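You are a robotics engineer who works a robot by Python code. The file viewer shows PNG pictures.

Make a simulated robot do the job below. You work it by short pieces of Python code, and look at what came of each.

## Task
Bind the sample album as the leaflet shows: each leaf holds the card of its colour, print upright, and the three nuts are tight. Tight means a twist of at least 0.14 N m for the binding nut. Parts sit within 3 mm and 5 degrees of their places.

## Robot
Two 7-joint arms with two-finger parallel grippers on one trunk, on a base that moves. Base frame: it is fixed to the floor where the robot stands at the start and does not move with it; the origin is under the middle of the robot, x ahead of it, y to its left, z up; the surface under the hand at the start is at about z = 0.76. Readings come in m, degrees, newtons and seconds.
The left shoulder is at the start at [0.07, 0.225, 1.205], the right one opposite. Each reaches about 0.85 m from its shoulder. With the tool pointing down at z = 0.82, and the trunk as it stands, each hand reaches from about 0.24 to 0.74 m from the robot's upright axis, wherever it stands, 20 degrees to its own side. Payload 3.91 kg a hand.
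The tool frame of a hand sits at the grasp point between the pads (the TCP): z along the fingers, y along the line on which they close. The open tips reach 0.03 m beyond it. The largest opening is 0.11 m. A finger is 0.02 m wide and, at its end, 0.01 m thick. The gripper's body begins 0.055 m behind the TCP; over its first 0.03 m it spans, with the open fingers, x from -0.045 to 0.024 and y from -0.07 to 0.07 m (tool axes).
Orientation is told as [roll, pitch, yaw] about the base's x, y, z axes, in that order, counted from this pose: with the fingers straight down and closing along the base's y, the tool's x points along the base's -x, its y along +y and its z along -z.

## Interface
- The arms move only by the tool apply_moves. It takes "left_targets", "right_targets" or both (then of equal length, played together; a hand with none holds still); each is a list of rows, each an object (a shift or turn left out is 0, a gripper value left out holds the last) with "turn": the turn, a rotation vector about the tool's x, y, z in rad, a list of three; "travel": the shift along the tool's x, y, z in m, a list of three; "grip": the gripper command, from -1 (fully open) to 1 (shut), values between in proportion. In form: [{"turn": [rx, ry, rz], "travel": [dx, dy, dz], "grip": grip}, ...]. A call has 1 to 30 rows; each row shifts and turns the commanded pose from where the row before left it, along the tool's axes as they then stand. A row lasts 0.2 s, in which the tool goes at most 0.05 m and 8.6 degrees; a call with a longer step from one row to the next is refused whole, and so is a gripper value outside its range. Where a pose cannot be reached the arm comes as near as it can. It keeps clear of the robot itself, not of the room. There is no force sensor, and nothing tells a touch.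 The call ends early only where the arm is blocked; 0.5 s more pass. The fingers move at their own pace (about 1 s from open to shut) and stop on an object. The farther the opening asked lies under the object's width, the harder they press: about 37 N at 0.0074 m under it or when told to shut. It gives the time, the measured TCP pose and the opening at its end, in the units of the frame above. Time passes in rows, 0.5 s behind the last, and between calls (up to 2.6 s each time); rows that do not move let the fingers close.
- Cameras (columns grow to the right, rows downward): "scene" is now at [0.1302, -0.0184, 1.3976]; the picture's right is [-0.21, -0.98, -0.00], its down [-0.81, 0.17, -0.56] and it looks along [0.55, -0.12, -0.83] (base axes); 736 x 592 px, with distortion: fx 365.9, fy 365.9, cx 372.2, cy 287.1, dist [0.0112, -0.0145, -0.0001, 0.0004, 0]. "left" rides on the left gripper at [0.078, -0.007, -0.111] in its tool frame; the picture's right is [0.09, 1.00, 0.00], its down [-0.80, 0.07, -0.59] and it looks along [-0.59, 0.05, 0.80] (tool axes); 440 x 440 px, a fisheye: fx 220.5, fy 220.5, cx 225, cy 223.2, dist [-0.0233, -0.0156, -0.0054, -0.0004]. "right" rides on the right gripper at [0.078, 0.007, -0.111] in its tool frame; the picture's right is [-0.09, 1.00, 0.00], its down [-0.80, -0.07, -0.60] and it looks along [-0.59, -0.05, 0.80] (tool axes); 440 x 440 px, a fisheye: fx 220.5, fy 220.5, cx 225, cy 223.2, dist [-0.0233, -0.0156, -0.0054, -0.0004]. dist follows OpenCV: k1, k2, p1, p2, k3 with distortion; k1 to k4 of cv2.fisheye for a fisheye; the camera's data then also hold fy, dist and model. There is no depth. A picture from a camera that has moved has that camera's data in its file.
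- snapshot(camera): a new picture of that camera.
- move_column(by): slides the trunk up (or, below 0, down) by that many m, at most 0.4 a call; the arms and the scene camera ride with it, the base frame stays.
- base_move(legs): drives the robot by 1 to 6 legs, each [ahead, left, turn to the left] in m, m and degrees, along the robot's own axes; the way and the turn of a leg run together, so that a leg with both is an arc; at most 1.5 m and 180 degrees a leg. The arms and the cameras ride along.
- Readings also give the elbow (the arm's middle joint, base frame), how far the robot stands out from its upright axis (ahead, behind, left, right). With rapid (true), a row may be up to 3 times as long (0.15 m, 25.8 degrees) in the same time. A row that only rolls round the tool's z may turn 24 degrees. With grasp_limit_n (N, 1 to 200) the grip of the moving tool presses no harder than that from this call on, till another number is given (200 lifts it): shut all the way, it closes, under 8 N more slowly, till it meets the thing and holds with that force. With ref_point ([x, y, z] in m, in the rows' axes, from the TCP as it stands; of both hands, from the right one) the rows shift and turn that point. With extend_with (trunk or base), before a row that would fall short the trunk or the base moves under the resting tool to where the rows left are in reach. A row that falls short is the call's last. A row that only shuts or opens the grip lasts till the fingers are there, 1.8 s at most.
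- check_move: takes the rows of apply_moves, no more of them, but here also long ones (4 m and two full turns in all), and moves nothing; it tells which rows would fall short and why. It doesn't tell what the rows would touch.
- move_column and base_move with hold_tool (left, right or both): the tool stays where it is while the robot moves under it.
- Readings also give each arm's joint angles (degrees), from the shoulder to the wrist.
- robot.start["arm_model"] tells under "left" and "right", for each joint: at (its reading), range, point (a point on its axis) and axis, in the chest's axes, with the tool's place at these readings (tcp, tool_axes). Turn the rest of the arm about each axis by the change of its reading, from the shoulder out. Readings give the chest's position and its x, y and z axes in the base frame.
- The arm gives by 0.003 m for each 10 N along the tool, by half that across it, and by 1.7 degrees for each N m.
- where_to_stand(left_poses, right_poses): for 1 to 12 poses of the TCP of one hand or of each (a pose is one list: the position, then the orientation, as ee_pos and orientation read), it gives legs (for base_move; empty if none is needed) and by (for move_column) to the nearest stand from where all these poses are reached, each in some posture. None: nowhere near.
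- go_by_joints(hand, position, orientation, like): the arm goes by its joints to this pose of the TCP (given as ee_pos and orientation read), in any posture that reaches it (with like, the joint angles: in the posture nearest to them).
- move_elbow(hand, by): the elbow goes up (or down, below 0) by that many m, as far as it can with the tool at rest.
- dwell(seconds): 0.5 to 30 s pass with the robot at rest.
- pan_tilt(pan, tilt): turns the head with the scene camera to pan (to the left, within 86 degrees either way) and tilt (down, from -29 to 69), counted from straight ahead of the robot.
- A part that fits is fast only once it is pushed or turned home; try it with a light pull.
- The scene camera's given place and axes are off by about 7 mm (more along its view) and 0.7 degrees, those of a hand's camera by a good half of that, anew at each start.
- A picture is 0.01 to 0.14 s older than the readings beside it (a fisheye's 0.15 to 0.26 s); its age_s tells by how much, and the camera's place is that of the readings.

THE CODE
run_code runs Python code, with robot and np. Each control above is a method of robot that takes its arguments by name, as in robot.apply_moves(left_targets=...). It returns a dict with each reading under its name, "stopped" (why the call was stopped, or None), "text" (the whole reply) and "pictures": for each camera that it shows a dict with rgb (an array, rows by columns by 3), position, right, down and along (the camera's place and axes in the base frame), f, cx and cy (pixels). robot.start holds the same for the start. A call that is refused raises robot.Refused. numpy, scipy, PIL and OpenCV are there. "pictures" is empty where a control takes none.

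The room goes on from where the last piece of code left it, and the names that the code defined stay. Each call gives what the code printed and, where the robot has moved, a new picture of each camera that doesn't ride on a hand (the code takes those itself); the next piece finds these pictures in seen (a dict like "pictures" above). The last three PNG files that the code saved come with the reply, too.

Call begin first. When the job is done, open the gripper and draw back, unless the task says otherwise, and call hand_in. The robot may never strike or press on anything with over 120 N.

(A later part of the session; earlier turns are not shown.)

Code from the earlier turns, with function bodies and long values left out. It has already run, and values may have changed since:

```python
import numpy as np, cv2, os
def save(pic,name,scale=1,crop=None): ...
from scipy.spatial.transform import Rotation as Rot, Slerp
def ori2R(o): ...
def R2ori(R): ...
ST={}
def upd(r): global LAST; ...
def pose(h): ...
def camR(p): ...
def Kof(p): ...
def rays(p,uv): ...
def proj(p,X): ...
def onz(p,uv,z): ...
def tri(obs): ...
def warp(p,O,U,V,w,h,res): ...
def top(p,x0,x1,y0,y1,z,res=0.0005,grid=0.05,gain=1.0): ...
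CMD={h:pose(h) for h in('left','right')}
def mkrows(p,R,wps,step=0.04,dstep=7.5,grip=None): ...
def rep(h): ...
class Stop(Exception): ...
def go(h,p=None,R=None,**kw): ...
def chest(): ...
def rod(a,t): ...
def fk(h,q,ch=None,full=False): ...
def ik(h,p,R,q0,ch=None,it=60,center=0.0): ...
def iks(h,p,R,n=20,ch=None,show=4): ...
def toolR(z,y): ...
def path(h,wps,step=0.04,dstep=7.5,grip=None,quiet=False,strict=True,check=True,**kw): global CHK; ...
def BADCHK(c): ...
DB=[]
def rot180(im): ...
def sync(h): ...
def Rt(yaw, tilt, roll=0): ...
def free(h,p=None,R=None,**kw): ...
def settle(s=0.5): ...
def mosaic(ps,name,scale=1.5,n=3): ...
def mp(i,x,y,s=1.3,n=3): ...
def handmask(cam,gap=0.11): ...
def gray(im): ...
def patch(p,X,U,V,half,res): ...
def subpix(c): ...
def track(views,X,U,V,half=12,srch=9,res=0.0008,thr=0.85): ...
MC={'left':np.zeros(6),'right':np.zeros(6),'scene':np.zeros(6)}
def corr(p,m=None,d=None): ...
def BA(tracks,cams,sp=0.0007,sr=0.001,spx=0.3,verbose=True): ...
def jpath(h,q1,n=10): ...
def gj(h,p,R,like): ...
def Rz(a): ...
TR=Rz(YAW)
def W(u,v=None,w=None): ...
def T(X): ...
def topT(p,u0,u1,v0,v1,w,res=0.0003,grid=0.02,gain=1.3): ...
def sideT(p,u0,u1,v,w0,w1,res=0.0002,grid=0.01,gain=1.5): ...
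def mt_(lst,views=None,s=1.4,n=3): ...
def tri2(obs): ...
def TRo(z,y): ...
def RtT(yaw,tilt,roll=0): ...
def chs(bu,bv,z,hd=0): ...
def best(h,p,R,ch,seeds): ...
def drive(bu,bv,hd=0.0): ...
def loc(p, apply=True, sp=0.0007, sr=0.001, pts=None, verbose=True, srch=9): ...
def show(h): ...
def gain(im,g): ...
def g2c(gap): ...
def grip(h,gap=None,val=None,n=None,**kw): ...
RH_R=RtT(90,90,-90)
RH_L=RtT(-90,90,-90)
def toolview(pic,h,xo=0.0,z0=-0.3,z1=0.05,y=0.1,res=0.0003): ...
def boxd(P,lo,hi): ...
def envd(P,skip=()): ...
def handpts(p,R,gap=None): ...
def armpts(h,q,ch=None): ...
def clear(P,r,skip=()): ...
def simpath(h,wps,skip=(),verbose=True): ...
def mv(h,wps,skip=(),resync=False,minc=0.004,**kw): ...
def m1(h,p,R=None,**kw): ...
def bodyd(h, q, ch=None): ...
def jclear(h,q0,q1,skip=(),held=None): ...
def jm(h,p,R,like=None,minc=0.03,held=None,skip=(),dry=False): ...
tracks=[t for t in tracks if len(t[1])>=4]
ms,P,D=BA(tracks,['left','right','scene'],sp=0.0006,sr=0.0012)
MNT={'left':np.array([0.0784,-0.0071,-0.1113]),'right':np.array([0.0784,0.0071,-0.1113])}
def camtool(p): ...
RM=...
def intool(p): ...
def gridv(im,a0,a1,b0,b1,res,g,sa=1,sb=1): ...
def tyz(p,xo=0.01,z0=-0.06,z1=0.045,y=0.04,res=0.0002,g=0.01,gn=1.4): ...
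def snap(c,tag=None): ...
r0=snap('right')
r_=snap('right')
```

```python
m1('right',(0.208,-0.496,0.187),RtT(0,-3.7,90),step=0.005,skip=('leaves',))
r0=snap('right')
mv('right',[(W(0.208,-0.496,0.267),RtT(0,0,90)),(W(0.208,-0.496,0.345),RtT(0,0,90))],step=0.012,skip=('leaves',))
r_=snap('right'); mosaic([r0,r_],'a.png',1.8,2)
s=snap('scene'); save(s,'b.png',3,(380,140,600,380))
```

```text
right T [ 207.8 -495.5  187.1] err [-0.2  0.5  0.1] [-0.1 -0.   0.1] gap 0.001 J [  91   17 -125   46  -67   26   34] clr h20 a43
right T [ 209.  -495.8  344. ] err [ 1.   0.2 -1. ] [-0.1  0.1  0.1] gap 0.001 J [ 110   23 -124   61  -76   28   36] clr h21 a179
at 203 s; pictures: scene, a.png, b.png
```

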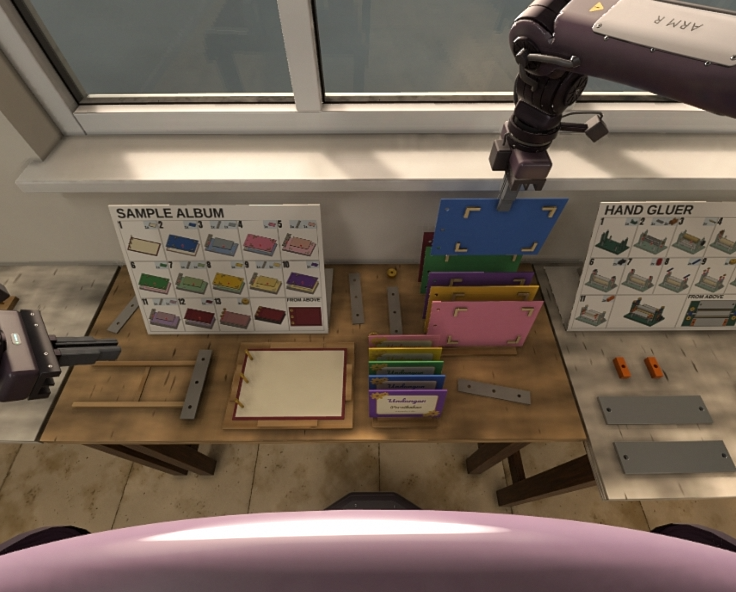

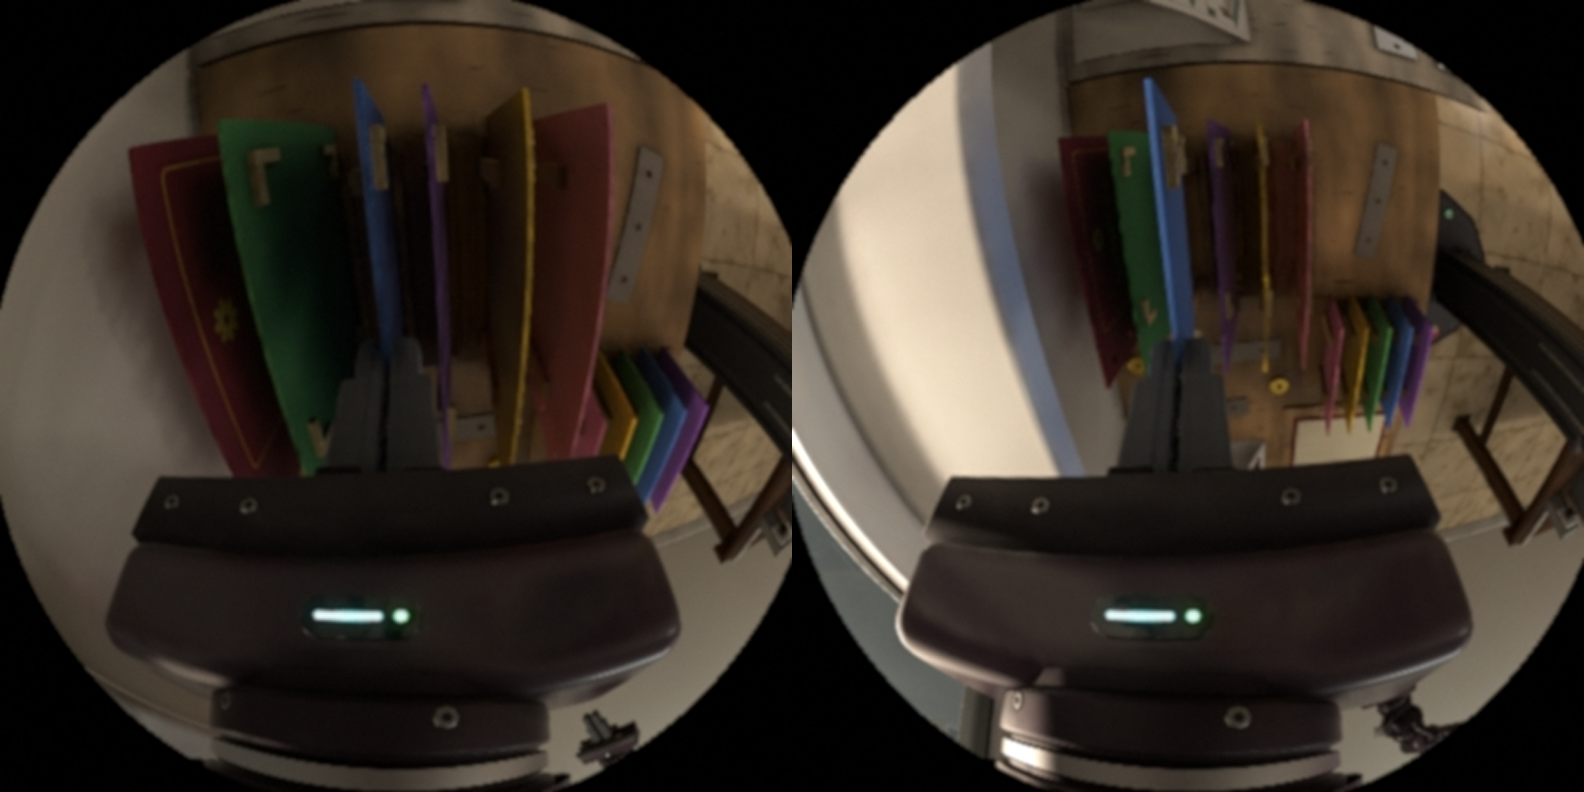

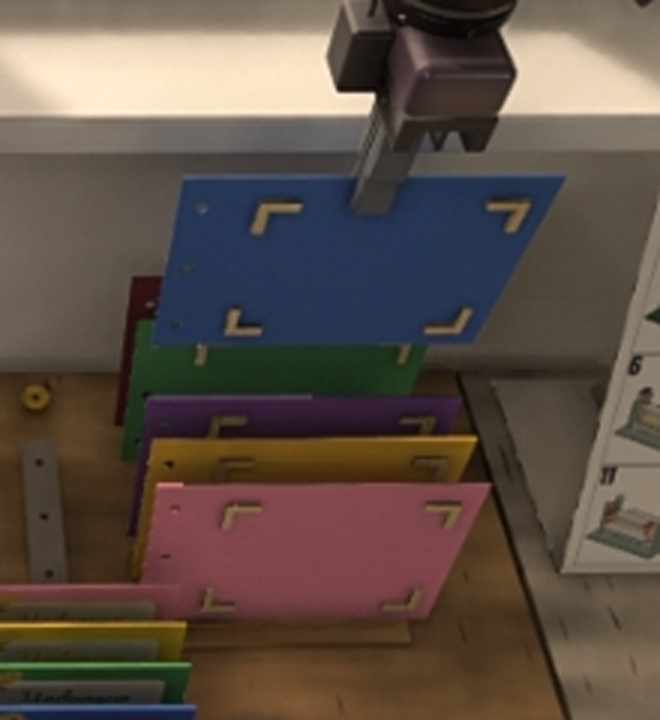

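```python
HELD={'left':None,'right':None}
def simpath(h,wps,skip=(),verbose=True):
    p,R=CMD[h]; rows,_,_=mkrows(p,R,wps,0.02,6); q=np.array(ST[h+'_joint angles']); ch=chest(); off=pose(h)[0]-fk(h,q,ch)[0]
    wh=(9,''); wa=(9,''); mm=99
    for i,r in enumerate(rows):
        p=p+R@r['travel']; R=R@Rot.from_rotvec(r['turn']).as_matrix()
        q,e,mg=ik(h,p-off,R,q,ch); mm=min(mm,mg if e<1e-3 else -1)
        wh=min(wh,clear(*handpts(p,R,ST[h+'_finger_gap']),skip)); wa=min(wa,clear(*armpts(h,q,ch)))
        if HELD[h] is not None: c=clear(T(p+HELD[h]@R.T),0,skip); wh=min(wh,(c[0],'held:'+c[1]))
    if verbose: print('  sim',h,'hand %.0f mm %s'%(wh[0]*1e3,wh[1]),'arm %.0f mm %s'%(wa[0]*1e3,wa[1]),'margin %.0f'%mm)
    return wh[0],wa[0],mm
LEAFP=np.array([(x,0,z) for x in np.linspace(-.112,.112,7) for z in np.linspace(.012,.166,4)])
HELD['right']=LEAFP
mv('right',[(W(0.06,-0.496,0.37),RtT(0,10,90)),(W(-0.02,-0.36,0.30),RH_R)],step=0.025,dstep=6,minc=0.02)
grip('left',0.03)
jm('left',(-0.02,-0.13,0.30),RH_L,like=[40,65,-75,109,-10,50,-48])
s=snap('scene'); l=snap('left')
save(topT(s,-0.16,0.14,-0.42,-0.06,0.301,res=0.0003),'a.png'); save(l,'b.png',2)
```

```text
right T [ -19.2 -360.3  300.5] err [ 0.8 -0.3  0.5] [-0.   0.2  0. ] gap 0.001 J [ 53  70 -94 110   2  50 141] clr h24 a117
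left gap 0.0296 None
left J-move to [ 37  72 -73 106 -10  57 -45] hand 172 leaflet arm 188 posts body 178 other 171 | err [ 0.7 -0.2 -0.3] [-0.1  0.  -0.2] J [ 38  74 -74 108  -9  57 -44]
at 212 s; pictures: scene, a.png, b.png
```

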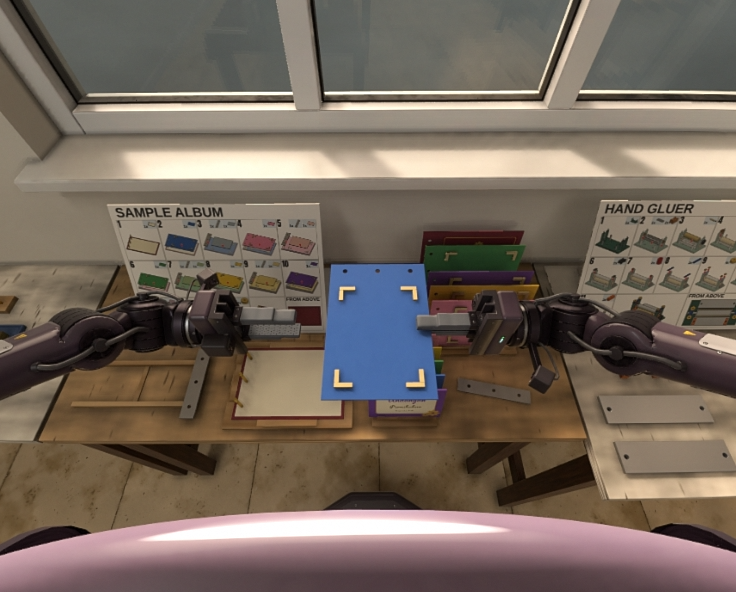

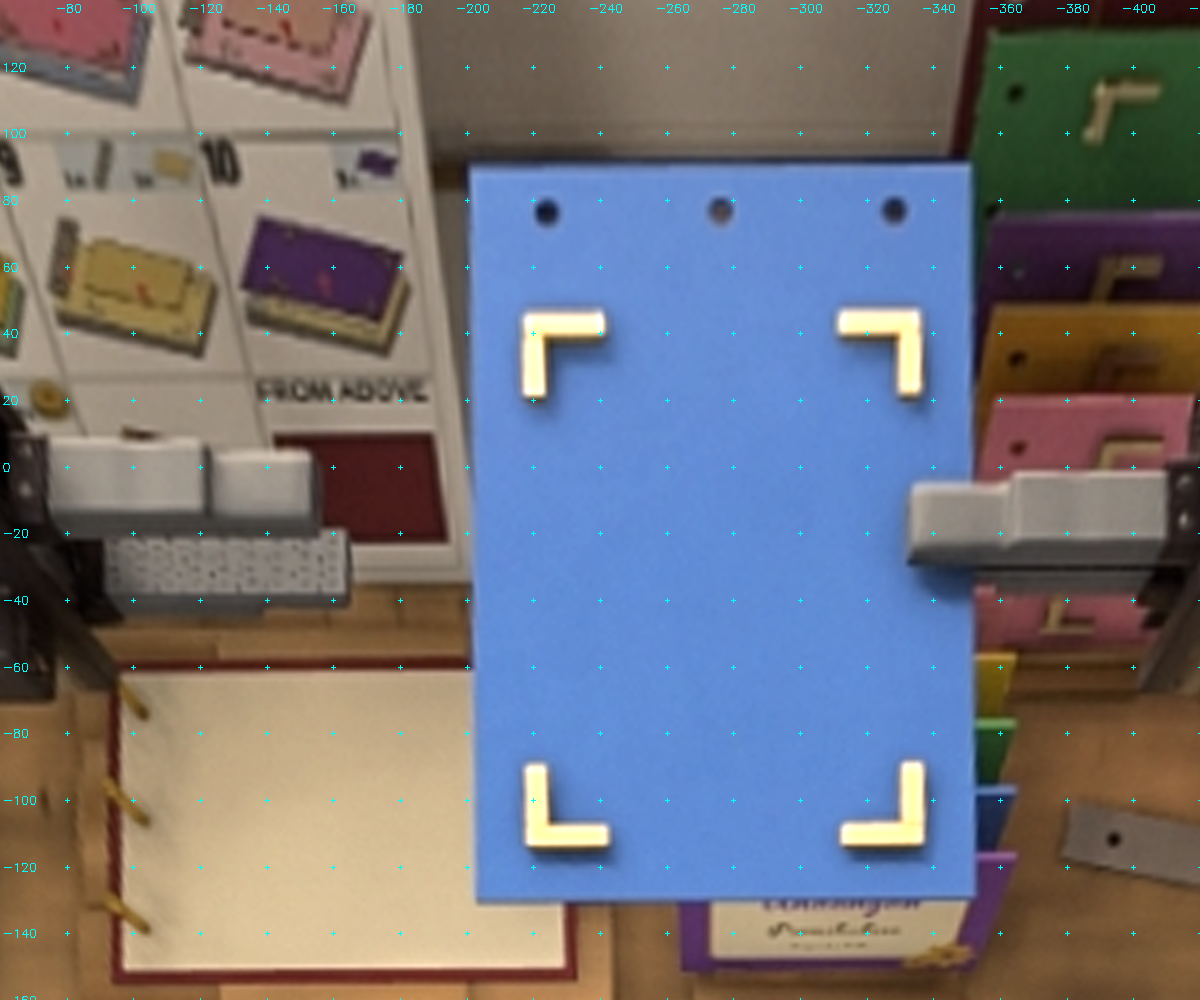

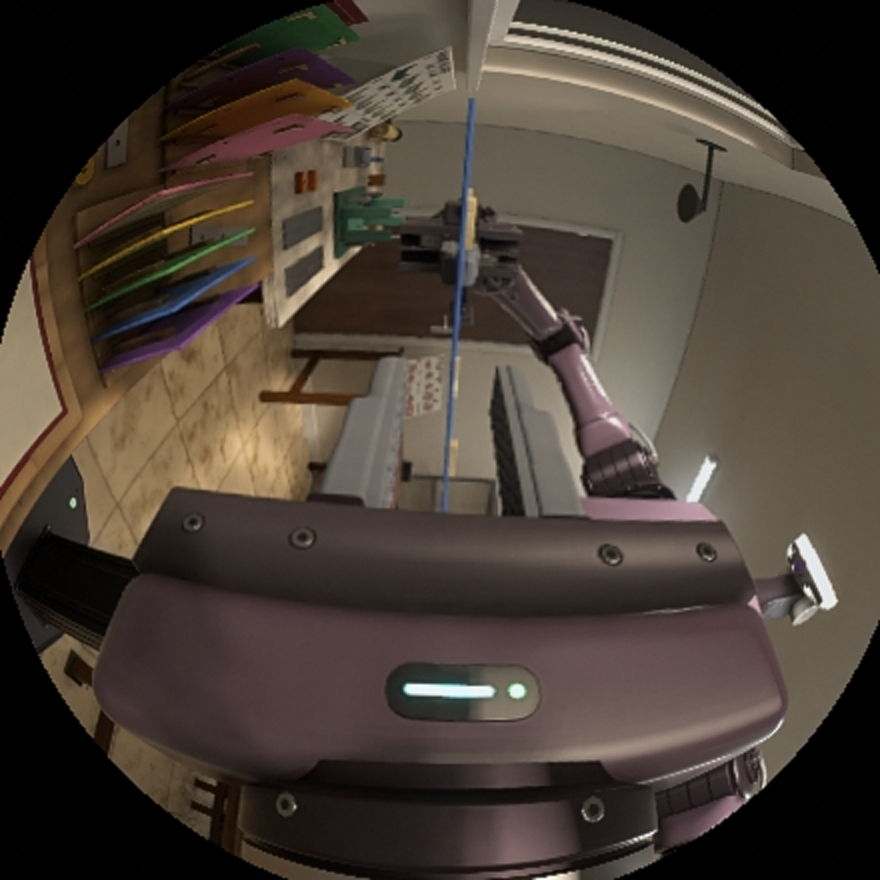

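```python
m1('left',(-0.02,-0.1875,0.30),RH_L,step=0.015)
l=snap('left'); save(tyz(l,0.012,z0=-0.02,z1=0.07,y=0.03,res=0.0001,g=0.005),'a.png')
s=snap('scene'); save(topT(s,-0.08,0.1,-0.38,-0.14,0.301,res=0.0003,grid=0.01),'b.png')
```

```text
left T [ -19.5 -189.2  298.9] err [ 0.5 -1.7 -1.1] [-0.   0.  -0.1] gap 0.0296 J [ 38  67 -74 110  -9  48 -44] clr h171 a181
at 214 s; pictures: scene, a.png, b.png
```

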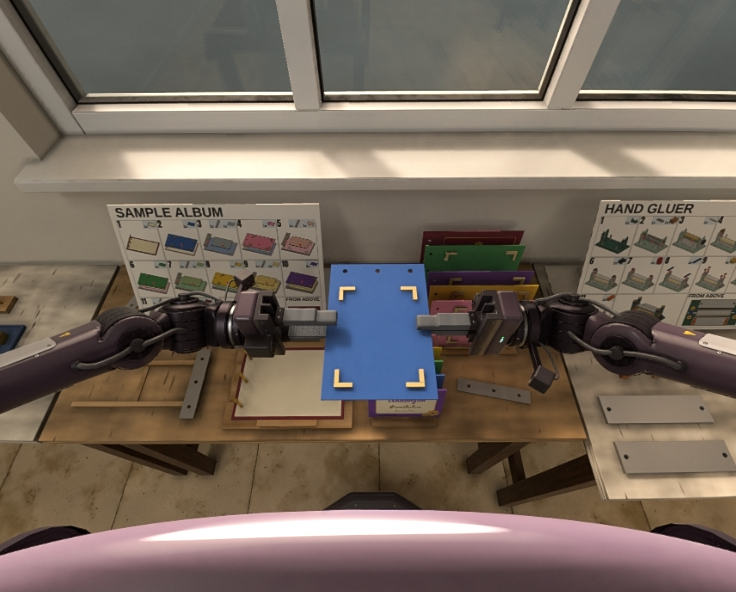

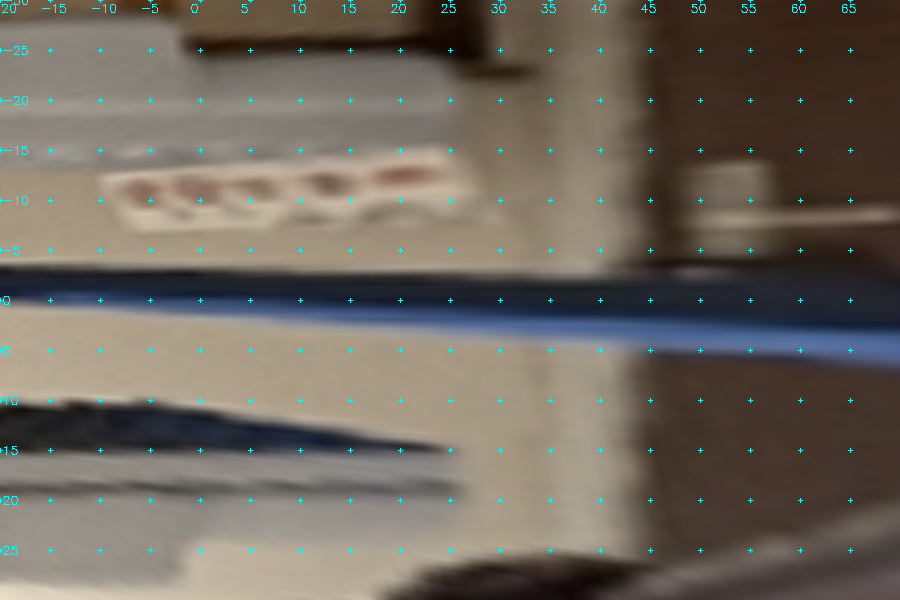

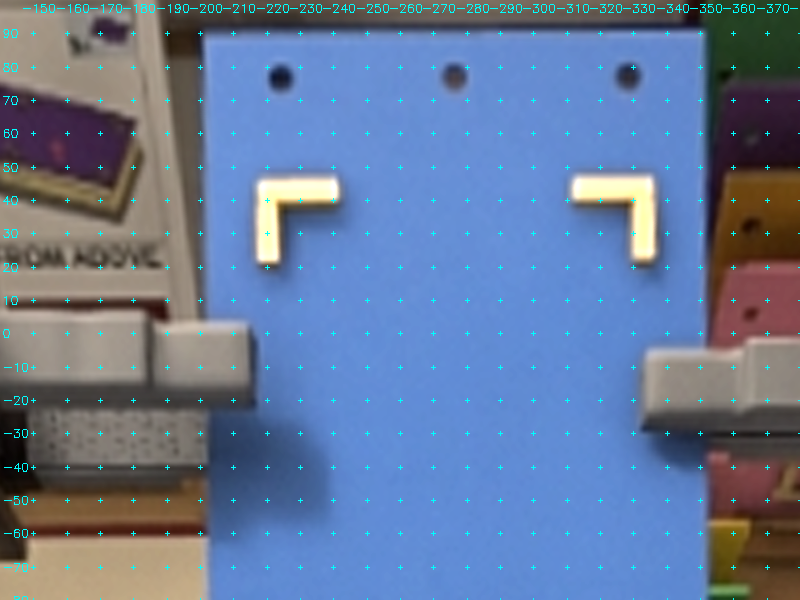

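```python
m1('left',(-0.02,-0.1875,0.3012),RH_L)
grip('left',val=1,n=3)
grip('right',0.03,n=3)
HELD['right']=None; HELD['left']=LEAFP
m1('right',(-0.02,-0.44,0.30),RH_R,step=0.02)
s=snap('scene'); save(topT(s,-0.16,0.14,-0.42,-0.06,0.302,res=0.0003),'a.png')
l=snap('left'); save(l,'b.png',2)
```

```text
left T [ -18.  -189.1  300.6] err [ 2.  -1.6 -0.6] [-0.   0.  -0.1] gap 0.0296 J [ 38  67 -74 110 -10  48 -44] clr h172 a182
left gap 0.0009 None
right gap 0.03 None
right T [ -20.6 -441.4  299. ] err [-0.6 -1.4 -1. ] [-0.1  0.2  0.1] gap 0.03 J [ 54  78 -95 106   2  62 142] clr h94 a117
at 219 s; pictures: scene, a.png, b.png
```

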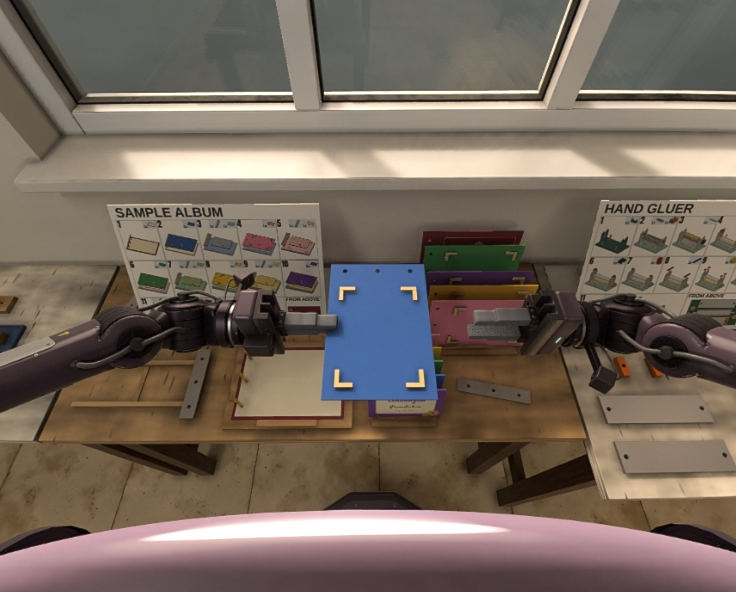

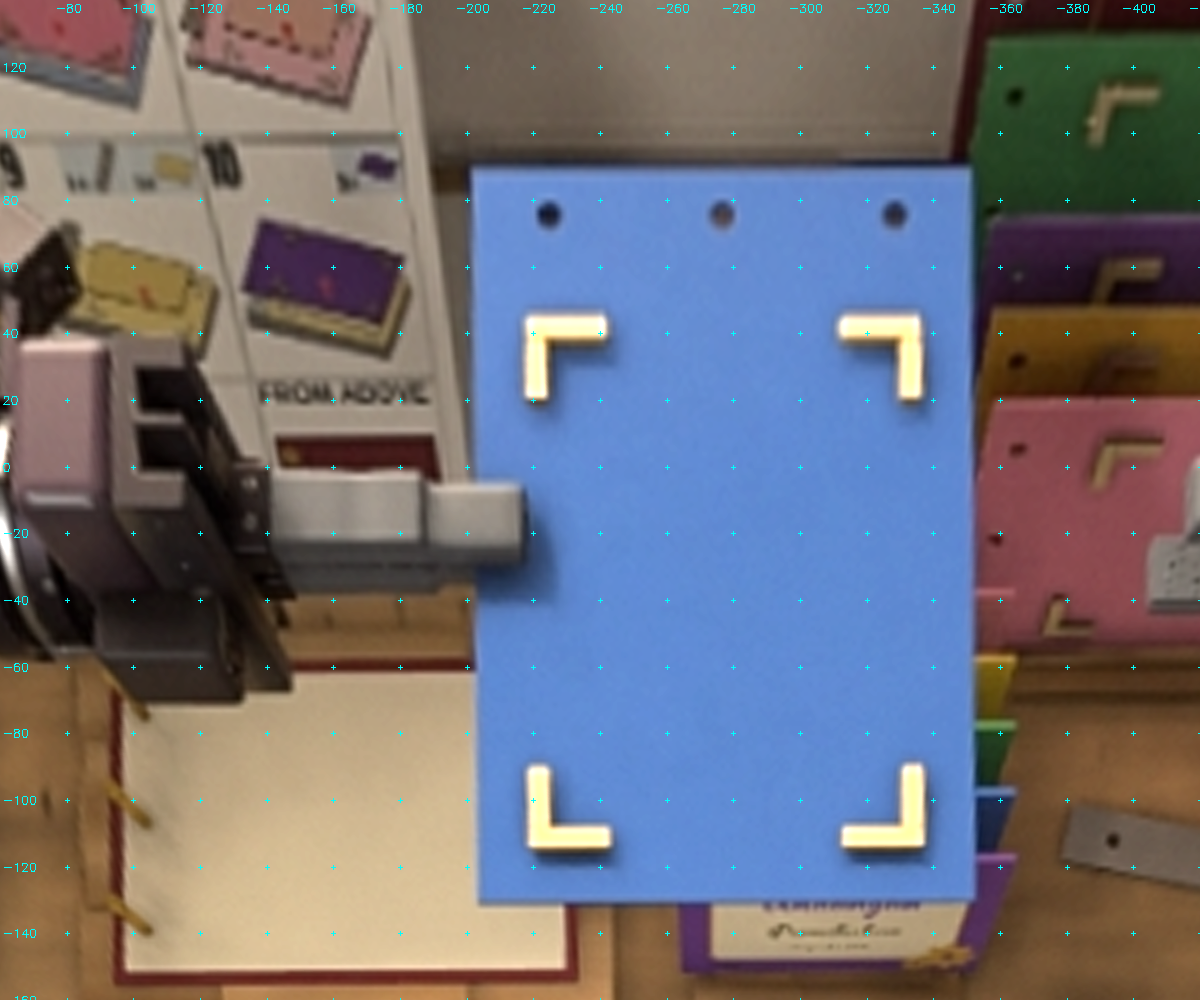

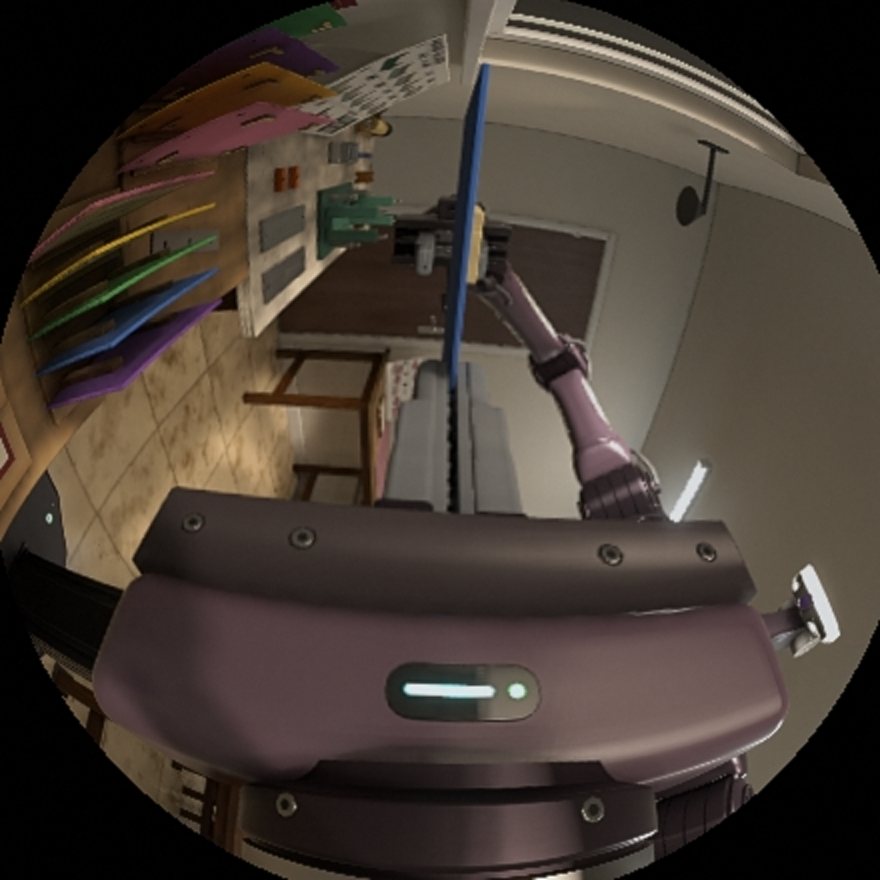

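```python
RP=RtT(0,90,-90)
mv('left',[(W(-0.06,-0.11,0.20),RtT(-55,90,-90)),(W(-0.0875,-0.096,0.13),RtT(-20,90,-90)),(W(-0.0875,-0.096,0.10),RP)],step=0.02,dstep=5,minc=0.015)
show('left')
```

```text
left T [-87.3 -97.9 100.1] err [ 0.2 -1.9  0.1] [ 0.1  0.3 -0.3] gap 0.0009 J [-21  30 -61  88  72  19 -57] clr h16 a137
left T [-87.3 -97.9 100.1] elbow [-0.43  0.09  0.31] J [-20.8, 30.0, -60.7, 87.9, 71.5, 18.8, -56.6]
at 224 s; pictures: scene
```

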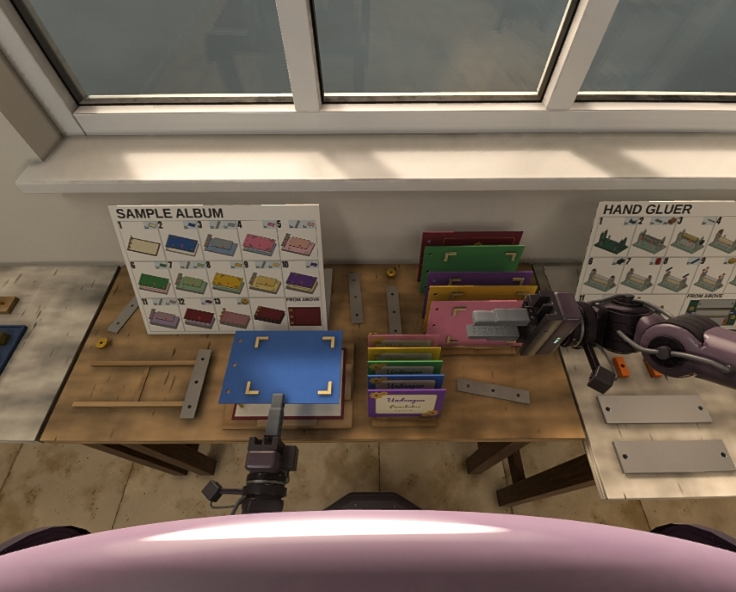

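```python
grip('right',0.11)
RV=RtT(80,25)
def campose(h,c,R): return tuple(np.array(c)-(R@(MNT[h]+RM[h]@MC[h][:3]))@TR)
pv=campose('right',(0,-0.004,0.245),RV); print(pv)
m1('left',(-0.0875,-0.096,0.067),RP,step=0.01,skip=('posts',))
jm('right',(pv[0],pv[1]-0.06,0.21),RV)
m1('right',pv,RV,step=0.02); settle()
r_=snap('right'); loc(r_); save(r_,'a.png',2)
save(topT(r_,-0.08,0.08,-0.06,0.03,0.068,res=0.00015,grid=0.01),'b.png')
l=snap('left'); save(l,'c.png',2)
```

```text
right gap 0.1096 None
(np.float64(-0.016606355510014388), np.float64(-0.028198388038308028), np.float64(0.10809003505933792))
left T [-88.7 -97.9  67. ] err [-1.2 -1.9  0. ] [ 0.1  0.2 -0.3] gap 0.0009 J [-22  24 -56  79  68  24 -54] clr h29 a122
  rejected to [ 78   1 -99  87 -55 -13 -89] hand 28 leaves arm 87 leaves body 156 other 82
  rejected to [ 77   1 -98  87 -55 -14 -90] hand 27 leaves arm 87 leaves body 156 other 82
  rejected to [ 76   2 -97  87 -56 -14 -91] hand 26 leaves arm 87 leaves body 155 other 82
  rejected to [ 74   2 -94  87 -58 -16 -93] hand 23 leaves arm 86 leaves body 153 other 82
  rejected to [ 70   2 -90  86 -61 -19 -95] hand 20 leaves arm 85 leaves body 150 other 82
Traceback (most recent call last):
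  File "code40", line 7, in <module>
    jm('right',(pv[0],pv[1]-0.06,0.21),RV)
    ~~^^^^^^^^^^^^^^^^^^^^^^^^^^^^^^^^^^^^
  File "code30", line 34, in jm
    raise Stop('no joint path')
Stop: no joint path
at 227 s; pictures: scene
```

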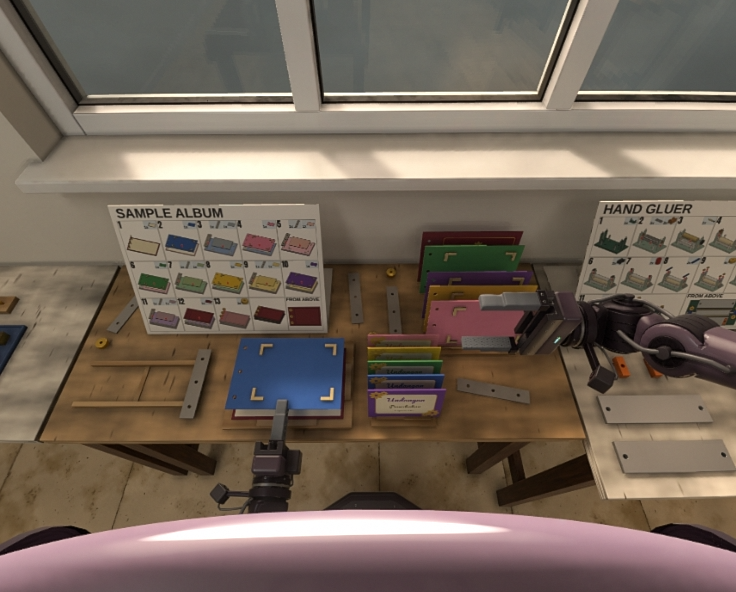

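```python
mv('right',[(W(-0.02,-0.38,0.30),RtT(90,80,0)),(W(-0.02,-0.15,0.24),RtT(80,35,0))],minc=0.02)
m1('right',pv,RV,step=0.02); settle()
r_=snap('right'); loc(r_); save(r_,'a.png',2)
save(topT(r_,-0.08,0.08,-0.06,0.03,0.068,res=0.00015,grid=0.01),'b.png')
l=snap('left'); save(l,'c.png',2)
```

```text
CHECK: right hand would fall short: row 11, 12, 13, 14, 15, 16, 17, 18, 19, 20 (row 11: joint 5, 7 at its end (1 is at the shoulder); short by 0.005 m and 7.0 degrees; another posture of the arm reaches the last pose; with extend_with the robot looks for a place from which the rows are in reach)
Traceback (most recent call last):
  File "code41", line 2, in <module>
    mv('right',[(W(-0.02,-0.38,0.30),RtT(90,80,0)),(W(-0.02,-0.15,0.24),RtT(80,35,0))],minc=0.02)
    ~~^^^^^^^^^^^^^^^^^^^^^^^^^^^^^^^^^^^^^^^^^^^^^^^^^^^^^^^^^^^^^^^^^^^^^^^^^^^^^^^^^^^^^^^^^^^
  File "code29", line 35, in mv
    path(h,wps,quiet=True,**kw); p,R=pose(h); cp,cR=CMD[h]
    ~~~~^^^^^^^^^^^^^^^^^^^^^^^
  File "code5", line 9, in path
    print('CHECK:',c['text']); raise Stop('check')
                               ^^^^^^^^^^^^^^^^^^^
Stop: check
at 227 s; pictures: scene
```

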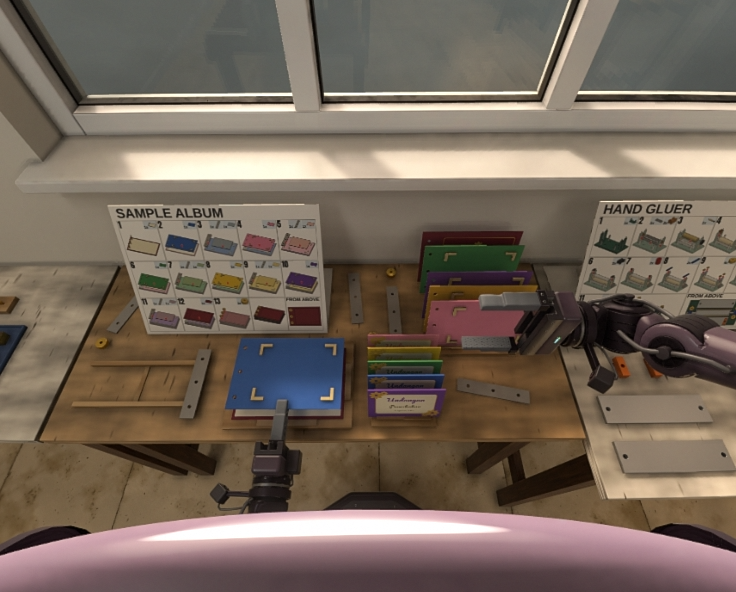

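```python
def right_to_view():
    mv('right',[(W(-0.02,-0.42,0.31),RtT(90,90,180)),(W(-0.02,-0.40,0.31),RtT(90,90,90))],minc=0.02,dstep=8.4)
    mv('right',[(W(-0.02,-0.30,0.30),RtT(90,65,0)),(W(-0.02,-0.12,0.22),RtT(80,30,0))],minc=0.02,dstep=8.4)
right_to_view()
m1('right',pv,RV,step=0.02); settle()
r_=snap('right'); loc(r_); save(r_,'a.png',2)
save(topT(r_,-0.08,0.08,-0.06,0.03,0.068,res=0.00015,grid=0.01),'b.png')
l=snap('left'); save(l,'c.png',2)
```

```text
right T [ -18.7 -400.2  310.5] err [ 1.3 -0.2  0.5] [ 0.2  0.2 -0.2] gap 0.1096 J [  73   73 -118  109   14   55  -32] clr h71 a126
right T [ -21.9 -120.   220.5] err [-1.9  0.   0.5] [ 0.3  0.3 -0.1] gap 0.1096 J [  92    7 -114  101  -36   -8  -80] clr h108 a224
right T [-17.8 -27.8 107.5] err [-1.2  0.4 -0.6] [0.2 0.2 0. ] gap 0.1096 J [  73  -15 -116   65  -39   -6  -90] clr h25 a172
loc right 11 d mm [0.1 0.9 0.9] deg [ 0.01 -0.    0.05] px 0.18
at 239 s; pictures: scene, a.png, b.png, c.png
```

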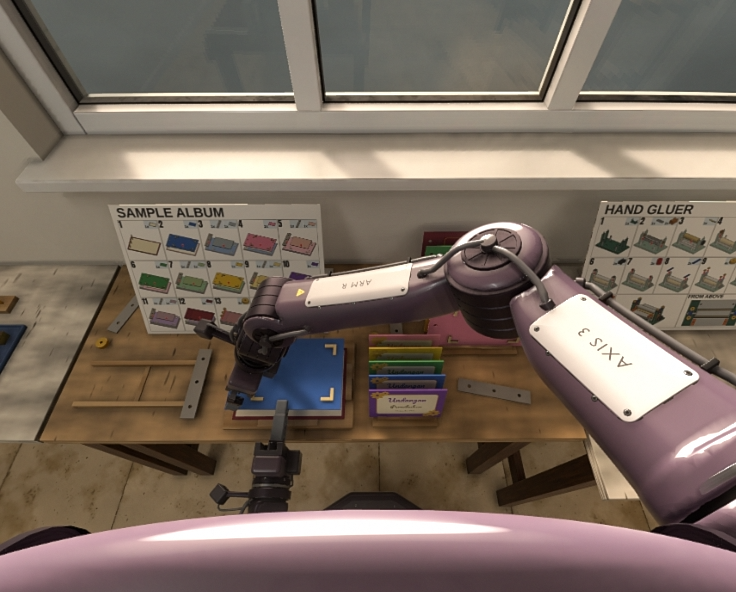

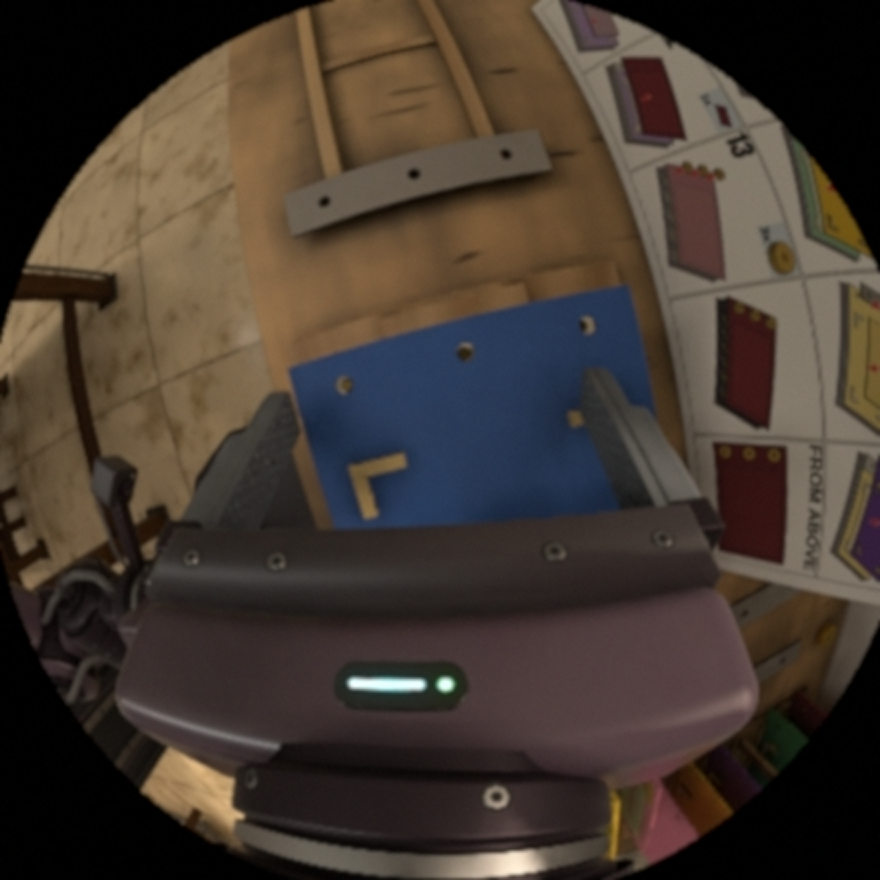

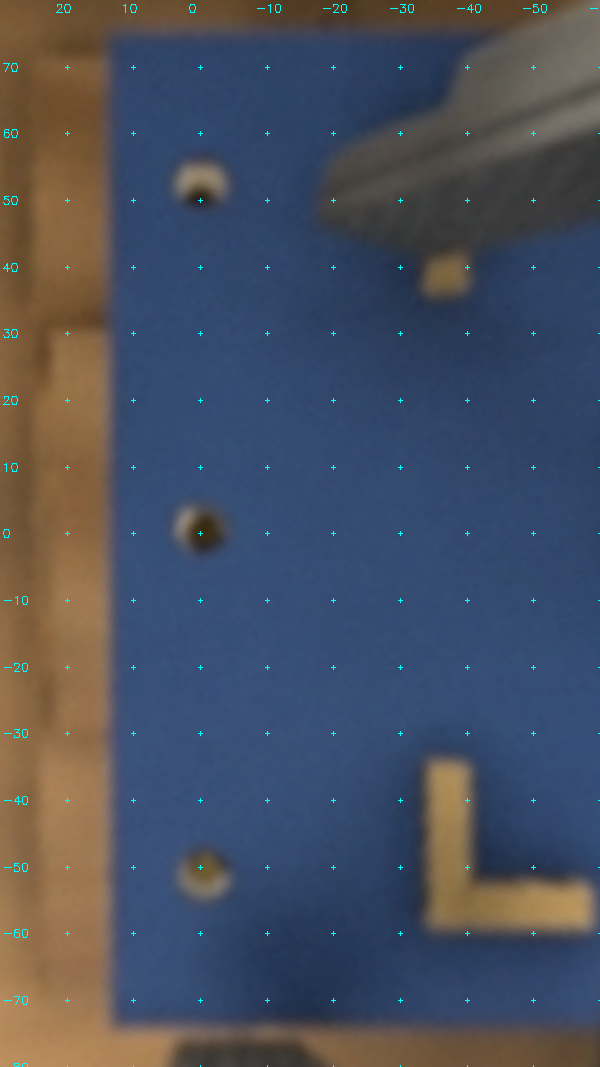

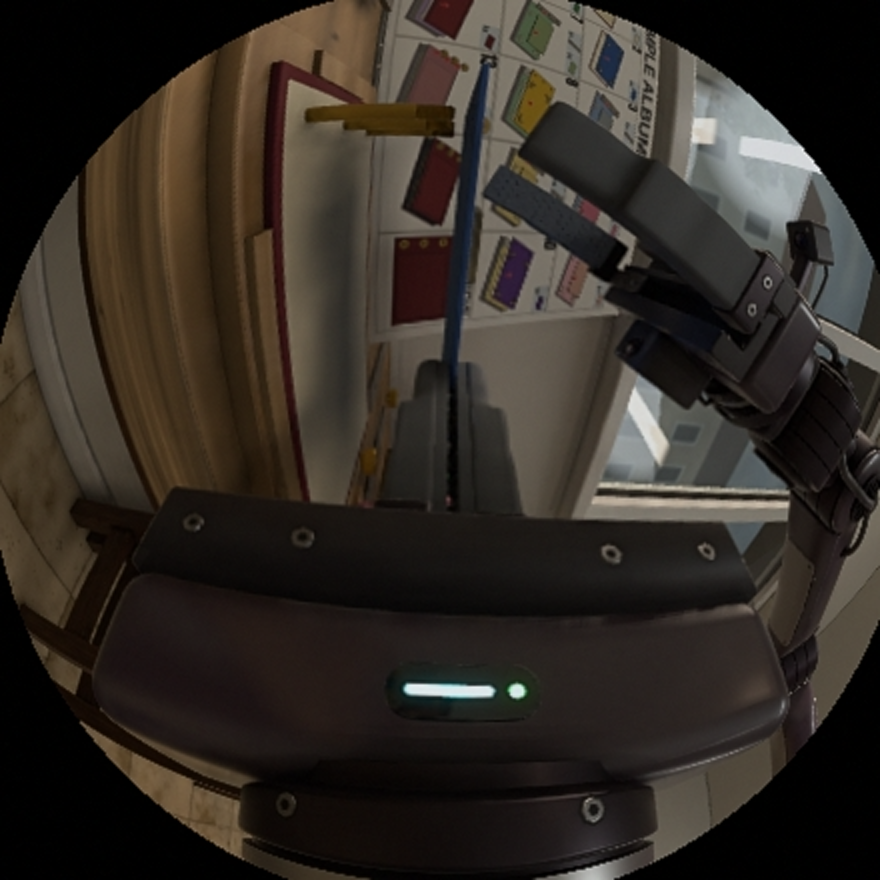

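```python
def findholes(p,w,guess,rad=0.004,win=0.009,res=0.0002,show=None):
    out=[];ims=[]
    for gu,gv in guess:
        for it in range(2):
            im=warp(p,W(gu+win,gv+win,w),-TR[:,1],-TR[:,0],2*win+res,2*win+res,res).astype(np.float32); n=im.shape[0]
            yy,xx=np.mgrid[:n,:n]; rr=np.hypot(yy-(n-1)/2,xx-(n-1)/2)*res
            ring=(rr>win*0.8)&(rr<win); bg=np.median(im[ring],0); b=bg/np.linalg.norm(bg)
            d=np.linalg.norm(im-bg,axis=2); d=np.minimum(d,np.percentile(d[rr<rad*1.3],45)); d=d/d.max()
            k=int(rad/res)+4; ky,kx=np.mgrid[-k:k+1,-k:k+1]; ker=np.clip(rad/res+.5-np.hypot(ky,kx),0,1).astype(np.float32)
            s=subpix(cv2.matchTemplate(d.astype(np.float32),ker,cv2.TM_CCOEFF))
            if s is None: break
            cx,cy=s[0]+k,s[1]+k; gu,gv=gu+win-cy*res,gv+win-cx*res
        out.append((gu,gv))
        v=cv2.resize(gain(im,1.6),None,fx=3,fy=3,interpolation=cv2.INTER_CUBIC)
        if s is not None: cv2.circle(v,(int(cx*3+1),int(cy*3+1)),int(rad/res*3),(0,255,255),1)
        ims.append(v)
    if show: save(np.hstack(ims),show)
    return np.array(out)
POST=np.array([[0.052,0],[0,0],[-0.052,0]])
print(findholes(r_,0.068,POST,show='a.png')*1e3)
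def shift(h,d,dyaw=0,about=None,**kw):
    p,R=CMD[h]; Q=Rz(dyaw); c=p if about is None else W(*about)
    mv(h,[(c+Q@(p-c)+TR@np.array(d,float),Q@R)],**kw)
SK=('posts','album')
shift('left',(-0.0005,-0.0002,0),skip=SK)
shift('left',(0,0,-0.013),step=0.003,skip=SK)
r_=snap('right'); loc(r_); save(topT(r_,-0.08,0.08,-0.06,0.03,0.055,res=0.00015,grid=0.01),'b.png')
l=snap('left'); save(l,'c.png',4,(100,0,330,200))
```

```text
[[ 52.5425   0.0676]
 [  0.7056   0.099 ]
 [-51.1224  -0.3489]]
left T [-89.5 -96.5  66.6] err [-1.5 -0.3 -0.4] [ 0.1  0.3 -0.2] gap 0.0009 J [-22  24 -56  79  68  24 -54] clr h29 a123
left T [-88.1 -95.4  54.1] err [-0.1  0.8  0.1] [ 0.1  0.2 -0.2] gap 0.0009 J [-21  22 -55  75  68  26 -52] clr h29 a118
loc right 11 d mm [0.  0.9 0.9] deg [ 0.01 -0.    0.05] px 0.21
at 241 s; pictures: scene, a.png, b.png, c.png
```

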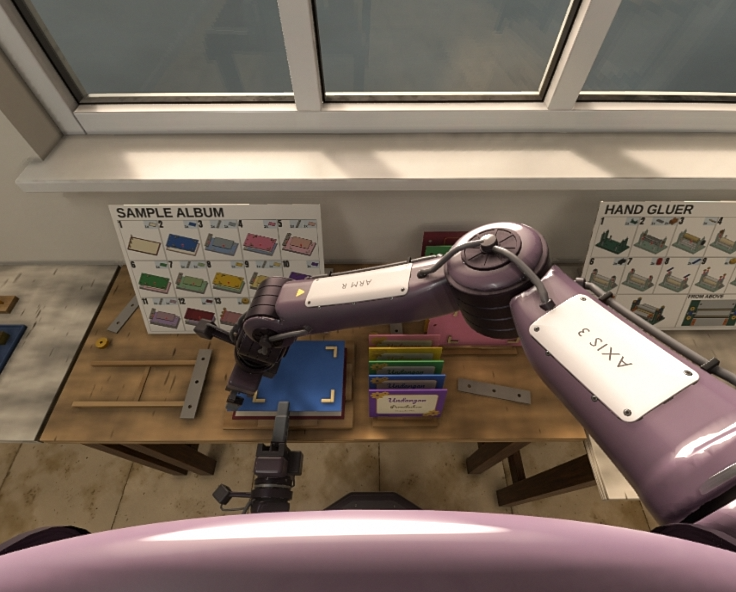

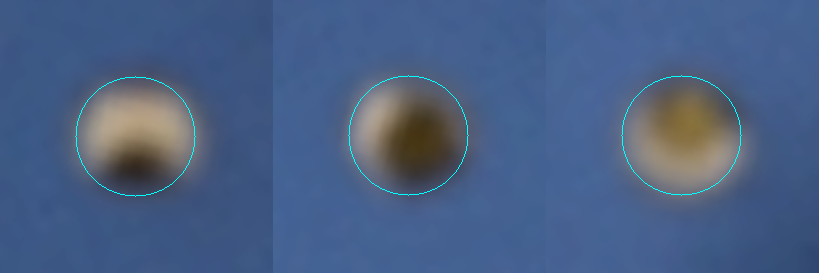

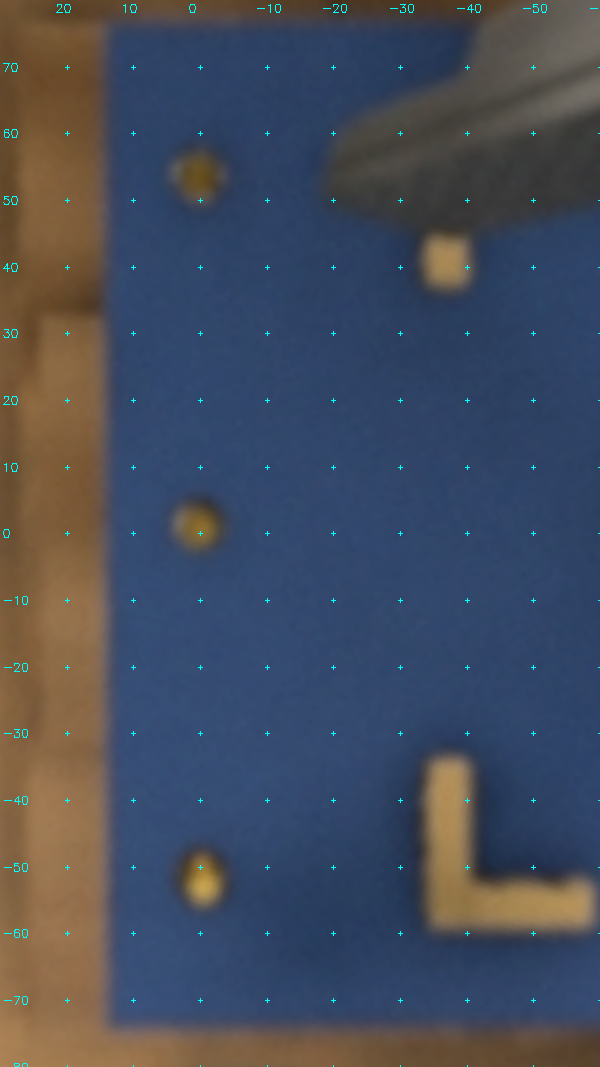

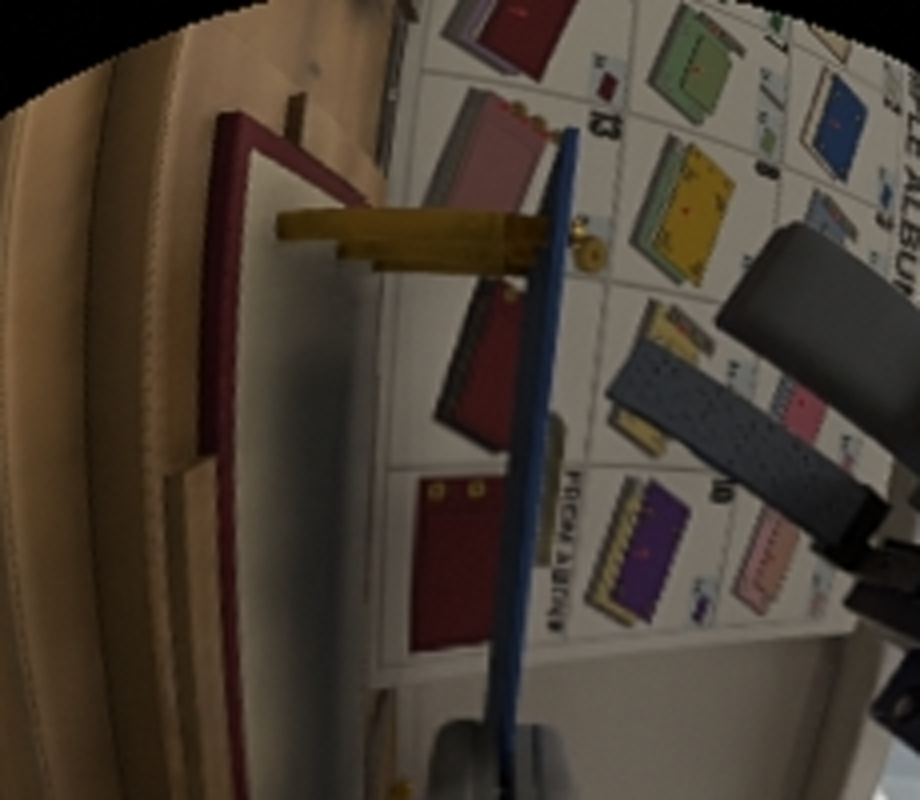

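```python
def tiltmove(h,d,rv_deg,about,**kw):
    p,R=CMD[h]; Q=Rot.from_rotvec(TR@np.radians(rv_deg)).as_matrix(); c=W(*about)
    mv(h,[(c+Q@(p-c)+TR@np.array(d,float),Q@R)],**kw)
def lay_leaf(wc,tilt=3):
    w0=T(CMD['left'][0])[2]
    tiltmove('left',(0,0,wc-w0),(0,tilt,0),(0,0,w0),step=0.004,dstep=1,skip=SK)
lay_leaf(0.028)
l0=snap('left')
grip('left',0.006,n=3)
HELD['left']=None
l1=snap('left')
shift('left',(-0.03,0,0.0),step=0.004,skip=SK)
settle(); l2=snap('left'); mosaic([l0,l1,l2],'a.png',1.4)
r_=snap('right'); loc(r_); save(topT(r_,-0.1,0.1,-0.1,0.04,0.015,res=0.0002,grid=0.01),'b.png')
```

```text
left T [-87.  -95.3  31.8] err [ 0.9  0.9 -0.8] [-0.  -0.1 -0.2] gap 0.0009 J [-20  20 -54  71  66  26 -51] clr h18 a114
left gap 0.0064 None
left T [-118.8  -96.2   32.1] err [-0.9 -0.  -0.5] [-0.1  0.  -0.2] gap 0.0063 J [-24  20 -54  71  69  28 -50] clr h15 a144
loc right 11 d mm [0.2 0.9 0.8] deg [ 0.01 -0.01  0.04] px 0.23
at 246 s; pictures: scene, a.png, b.png
```

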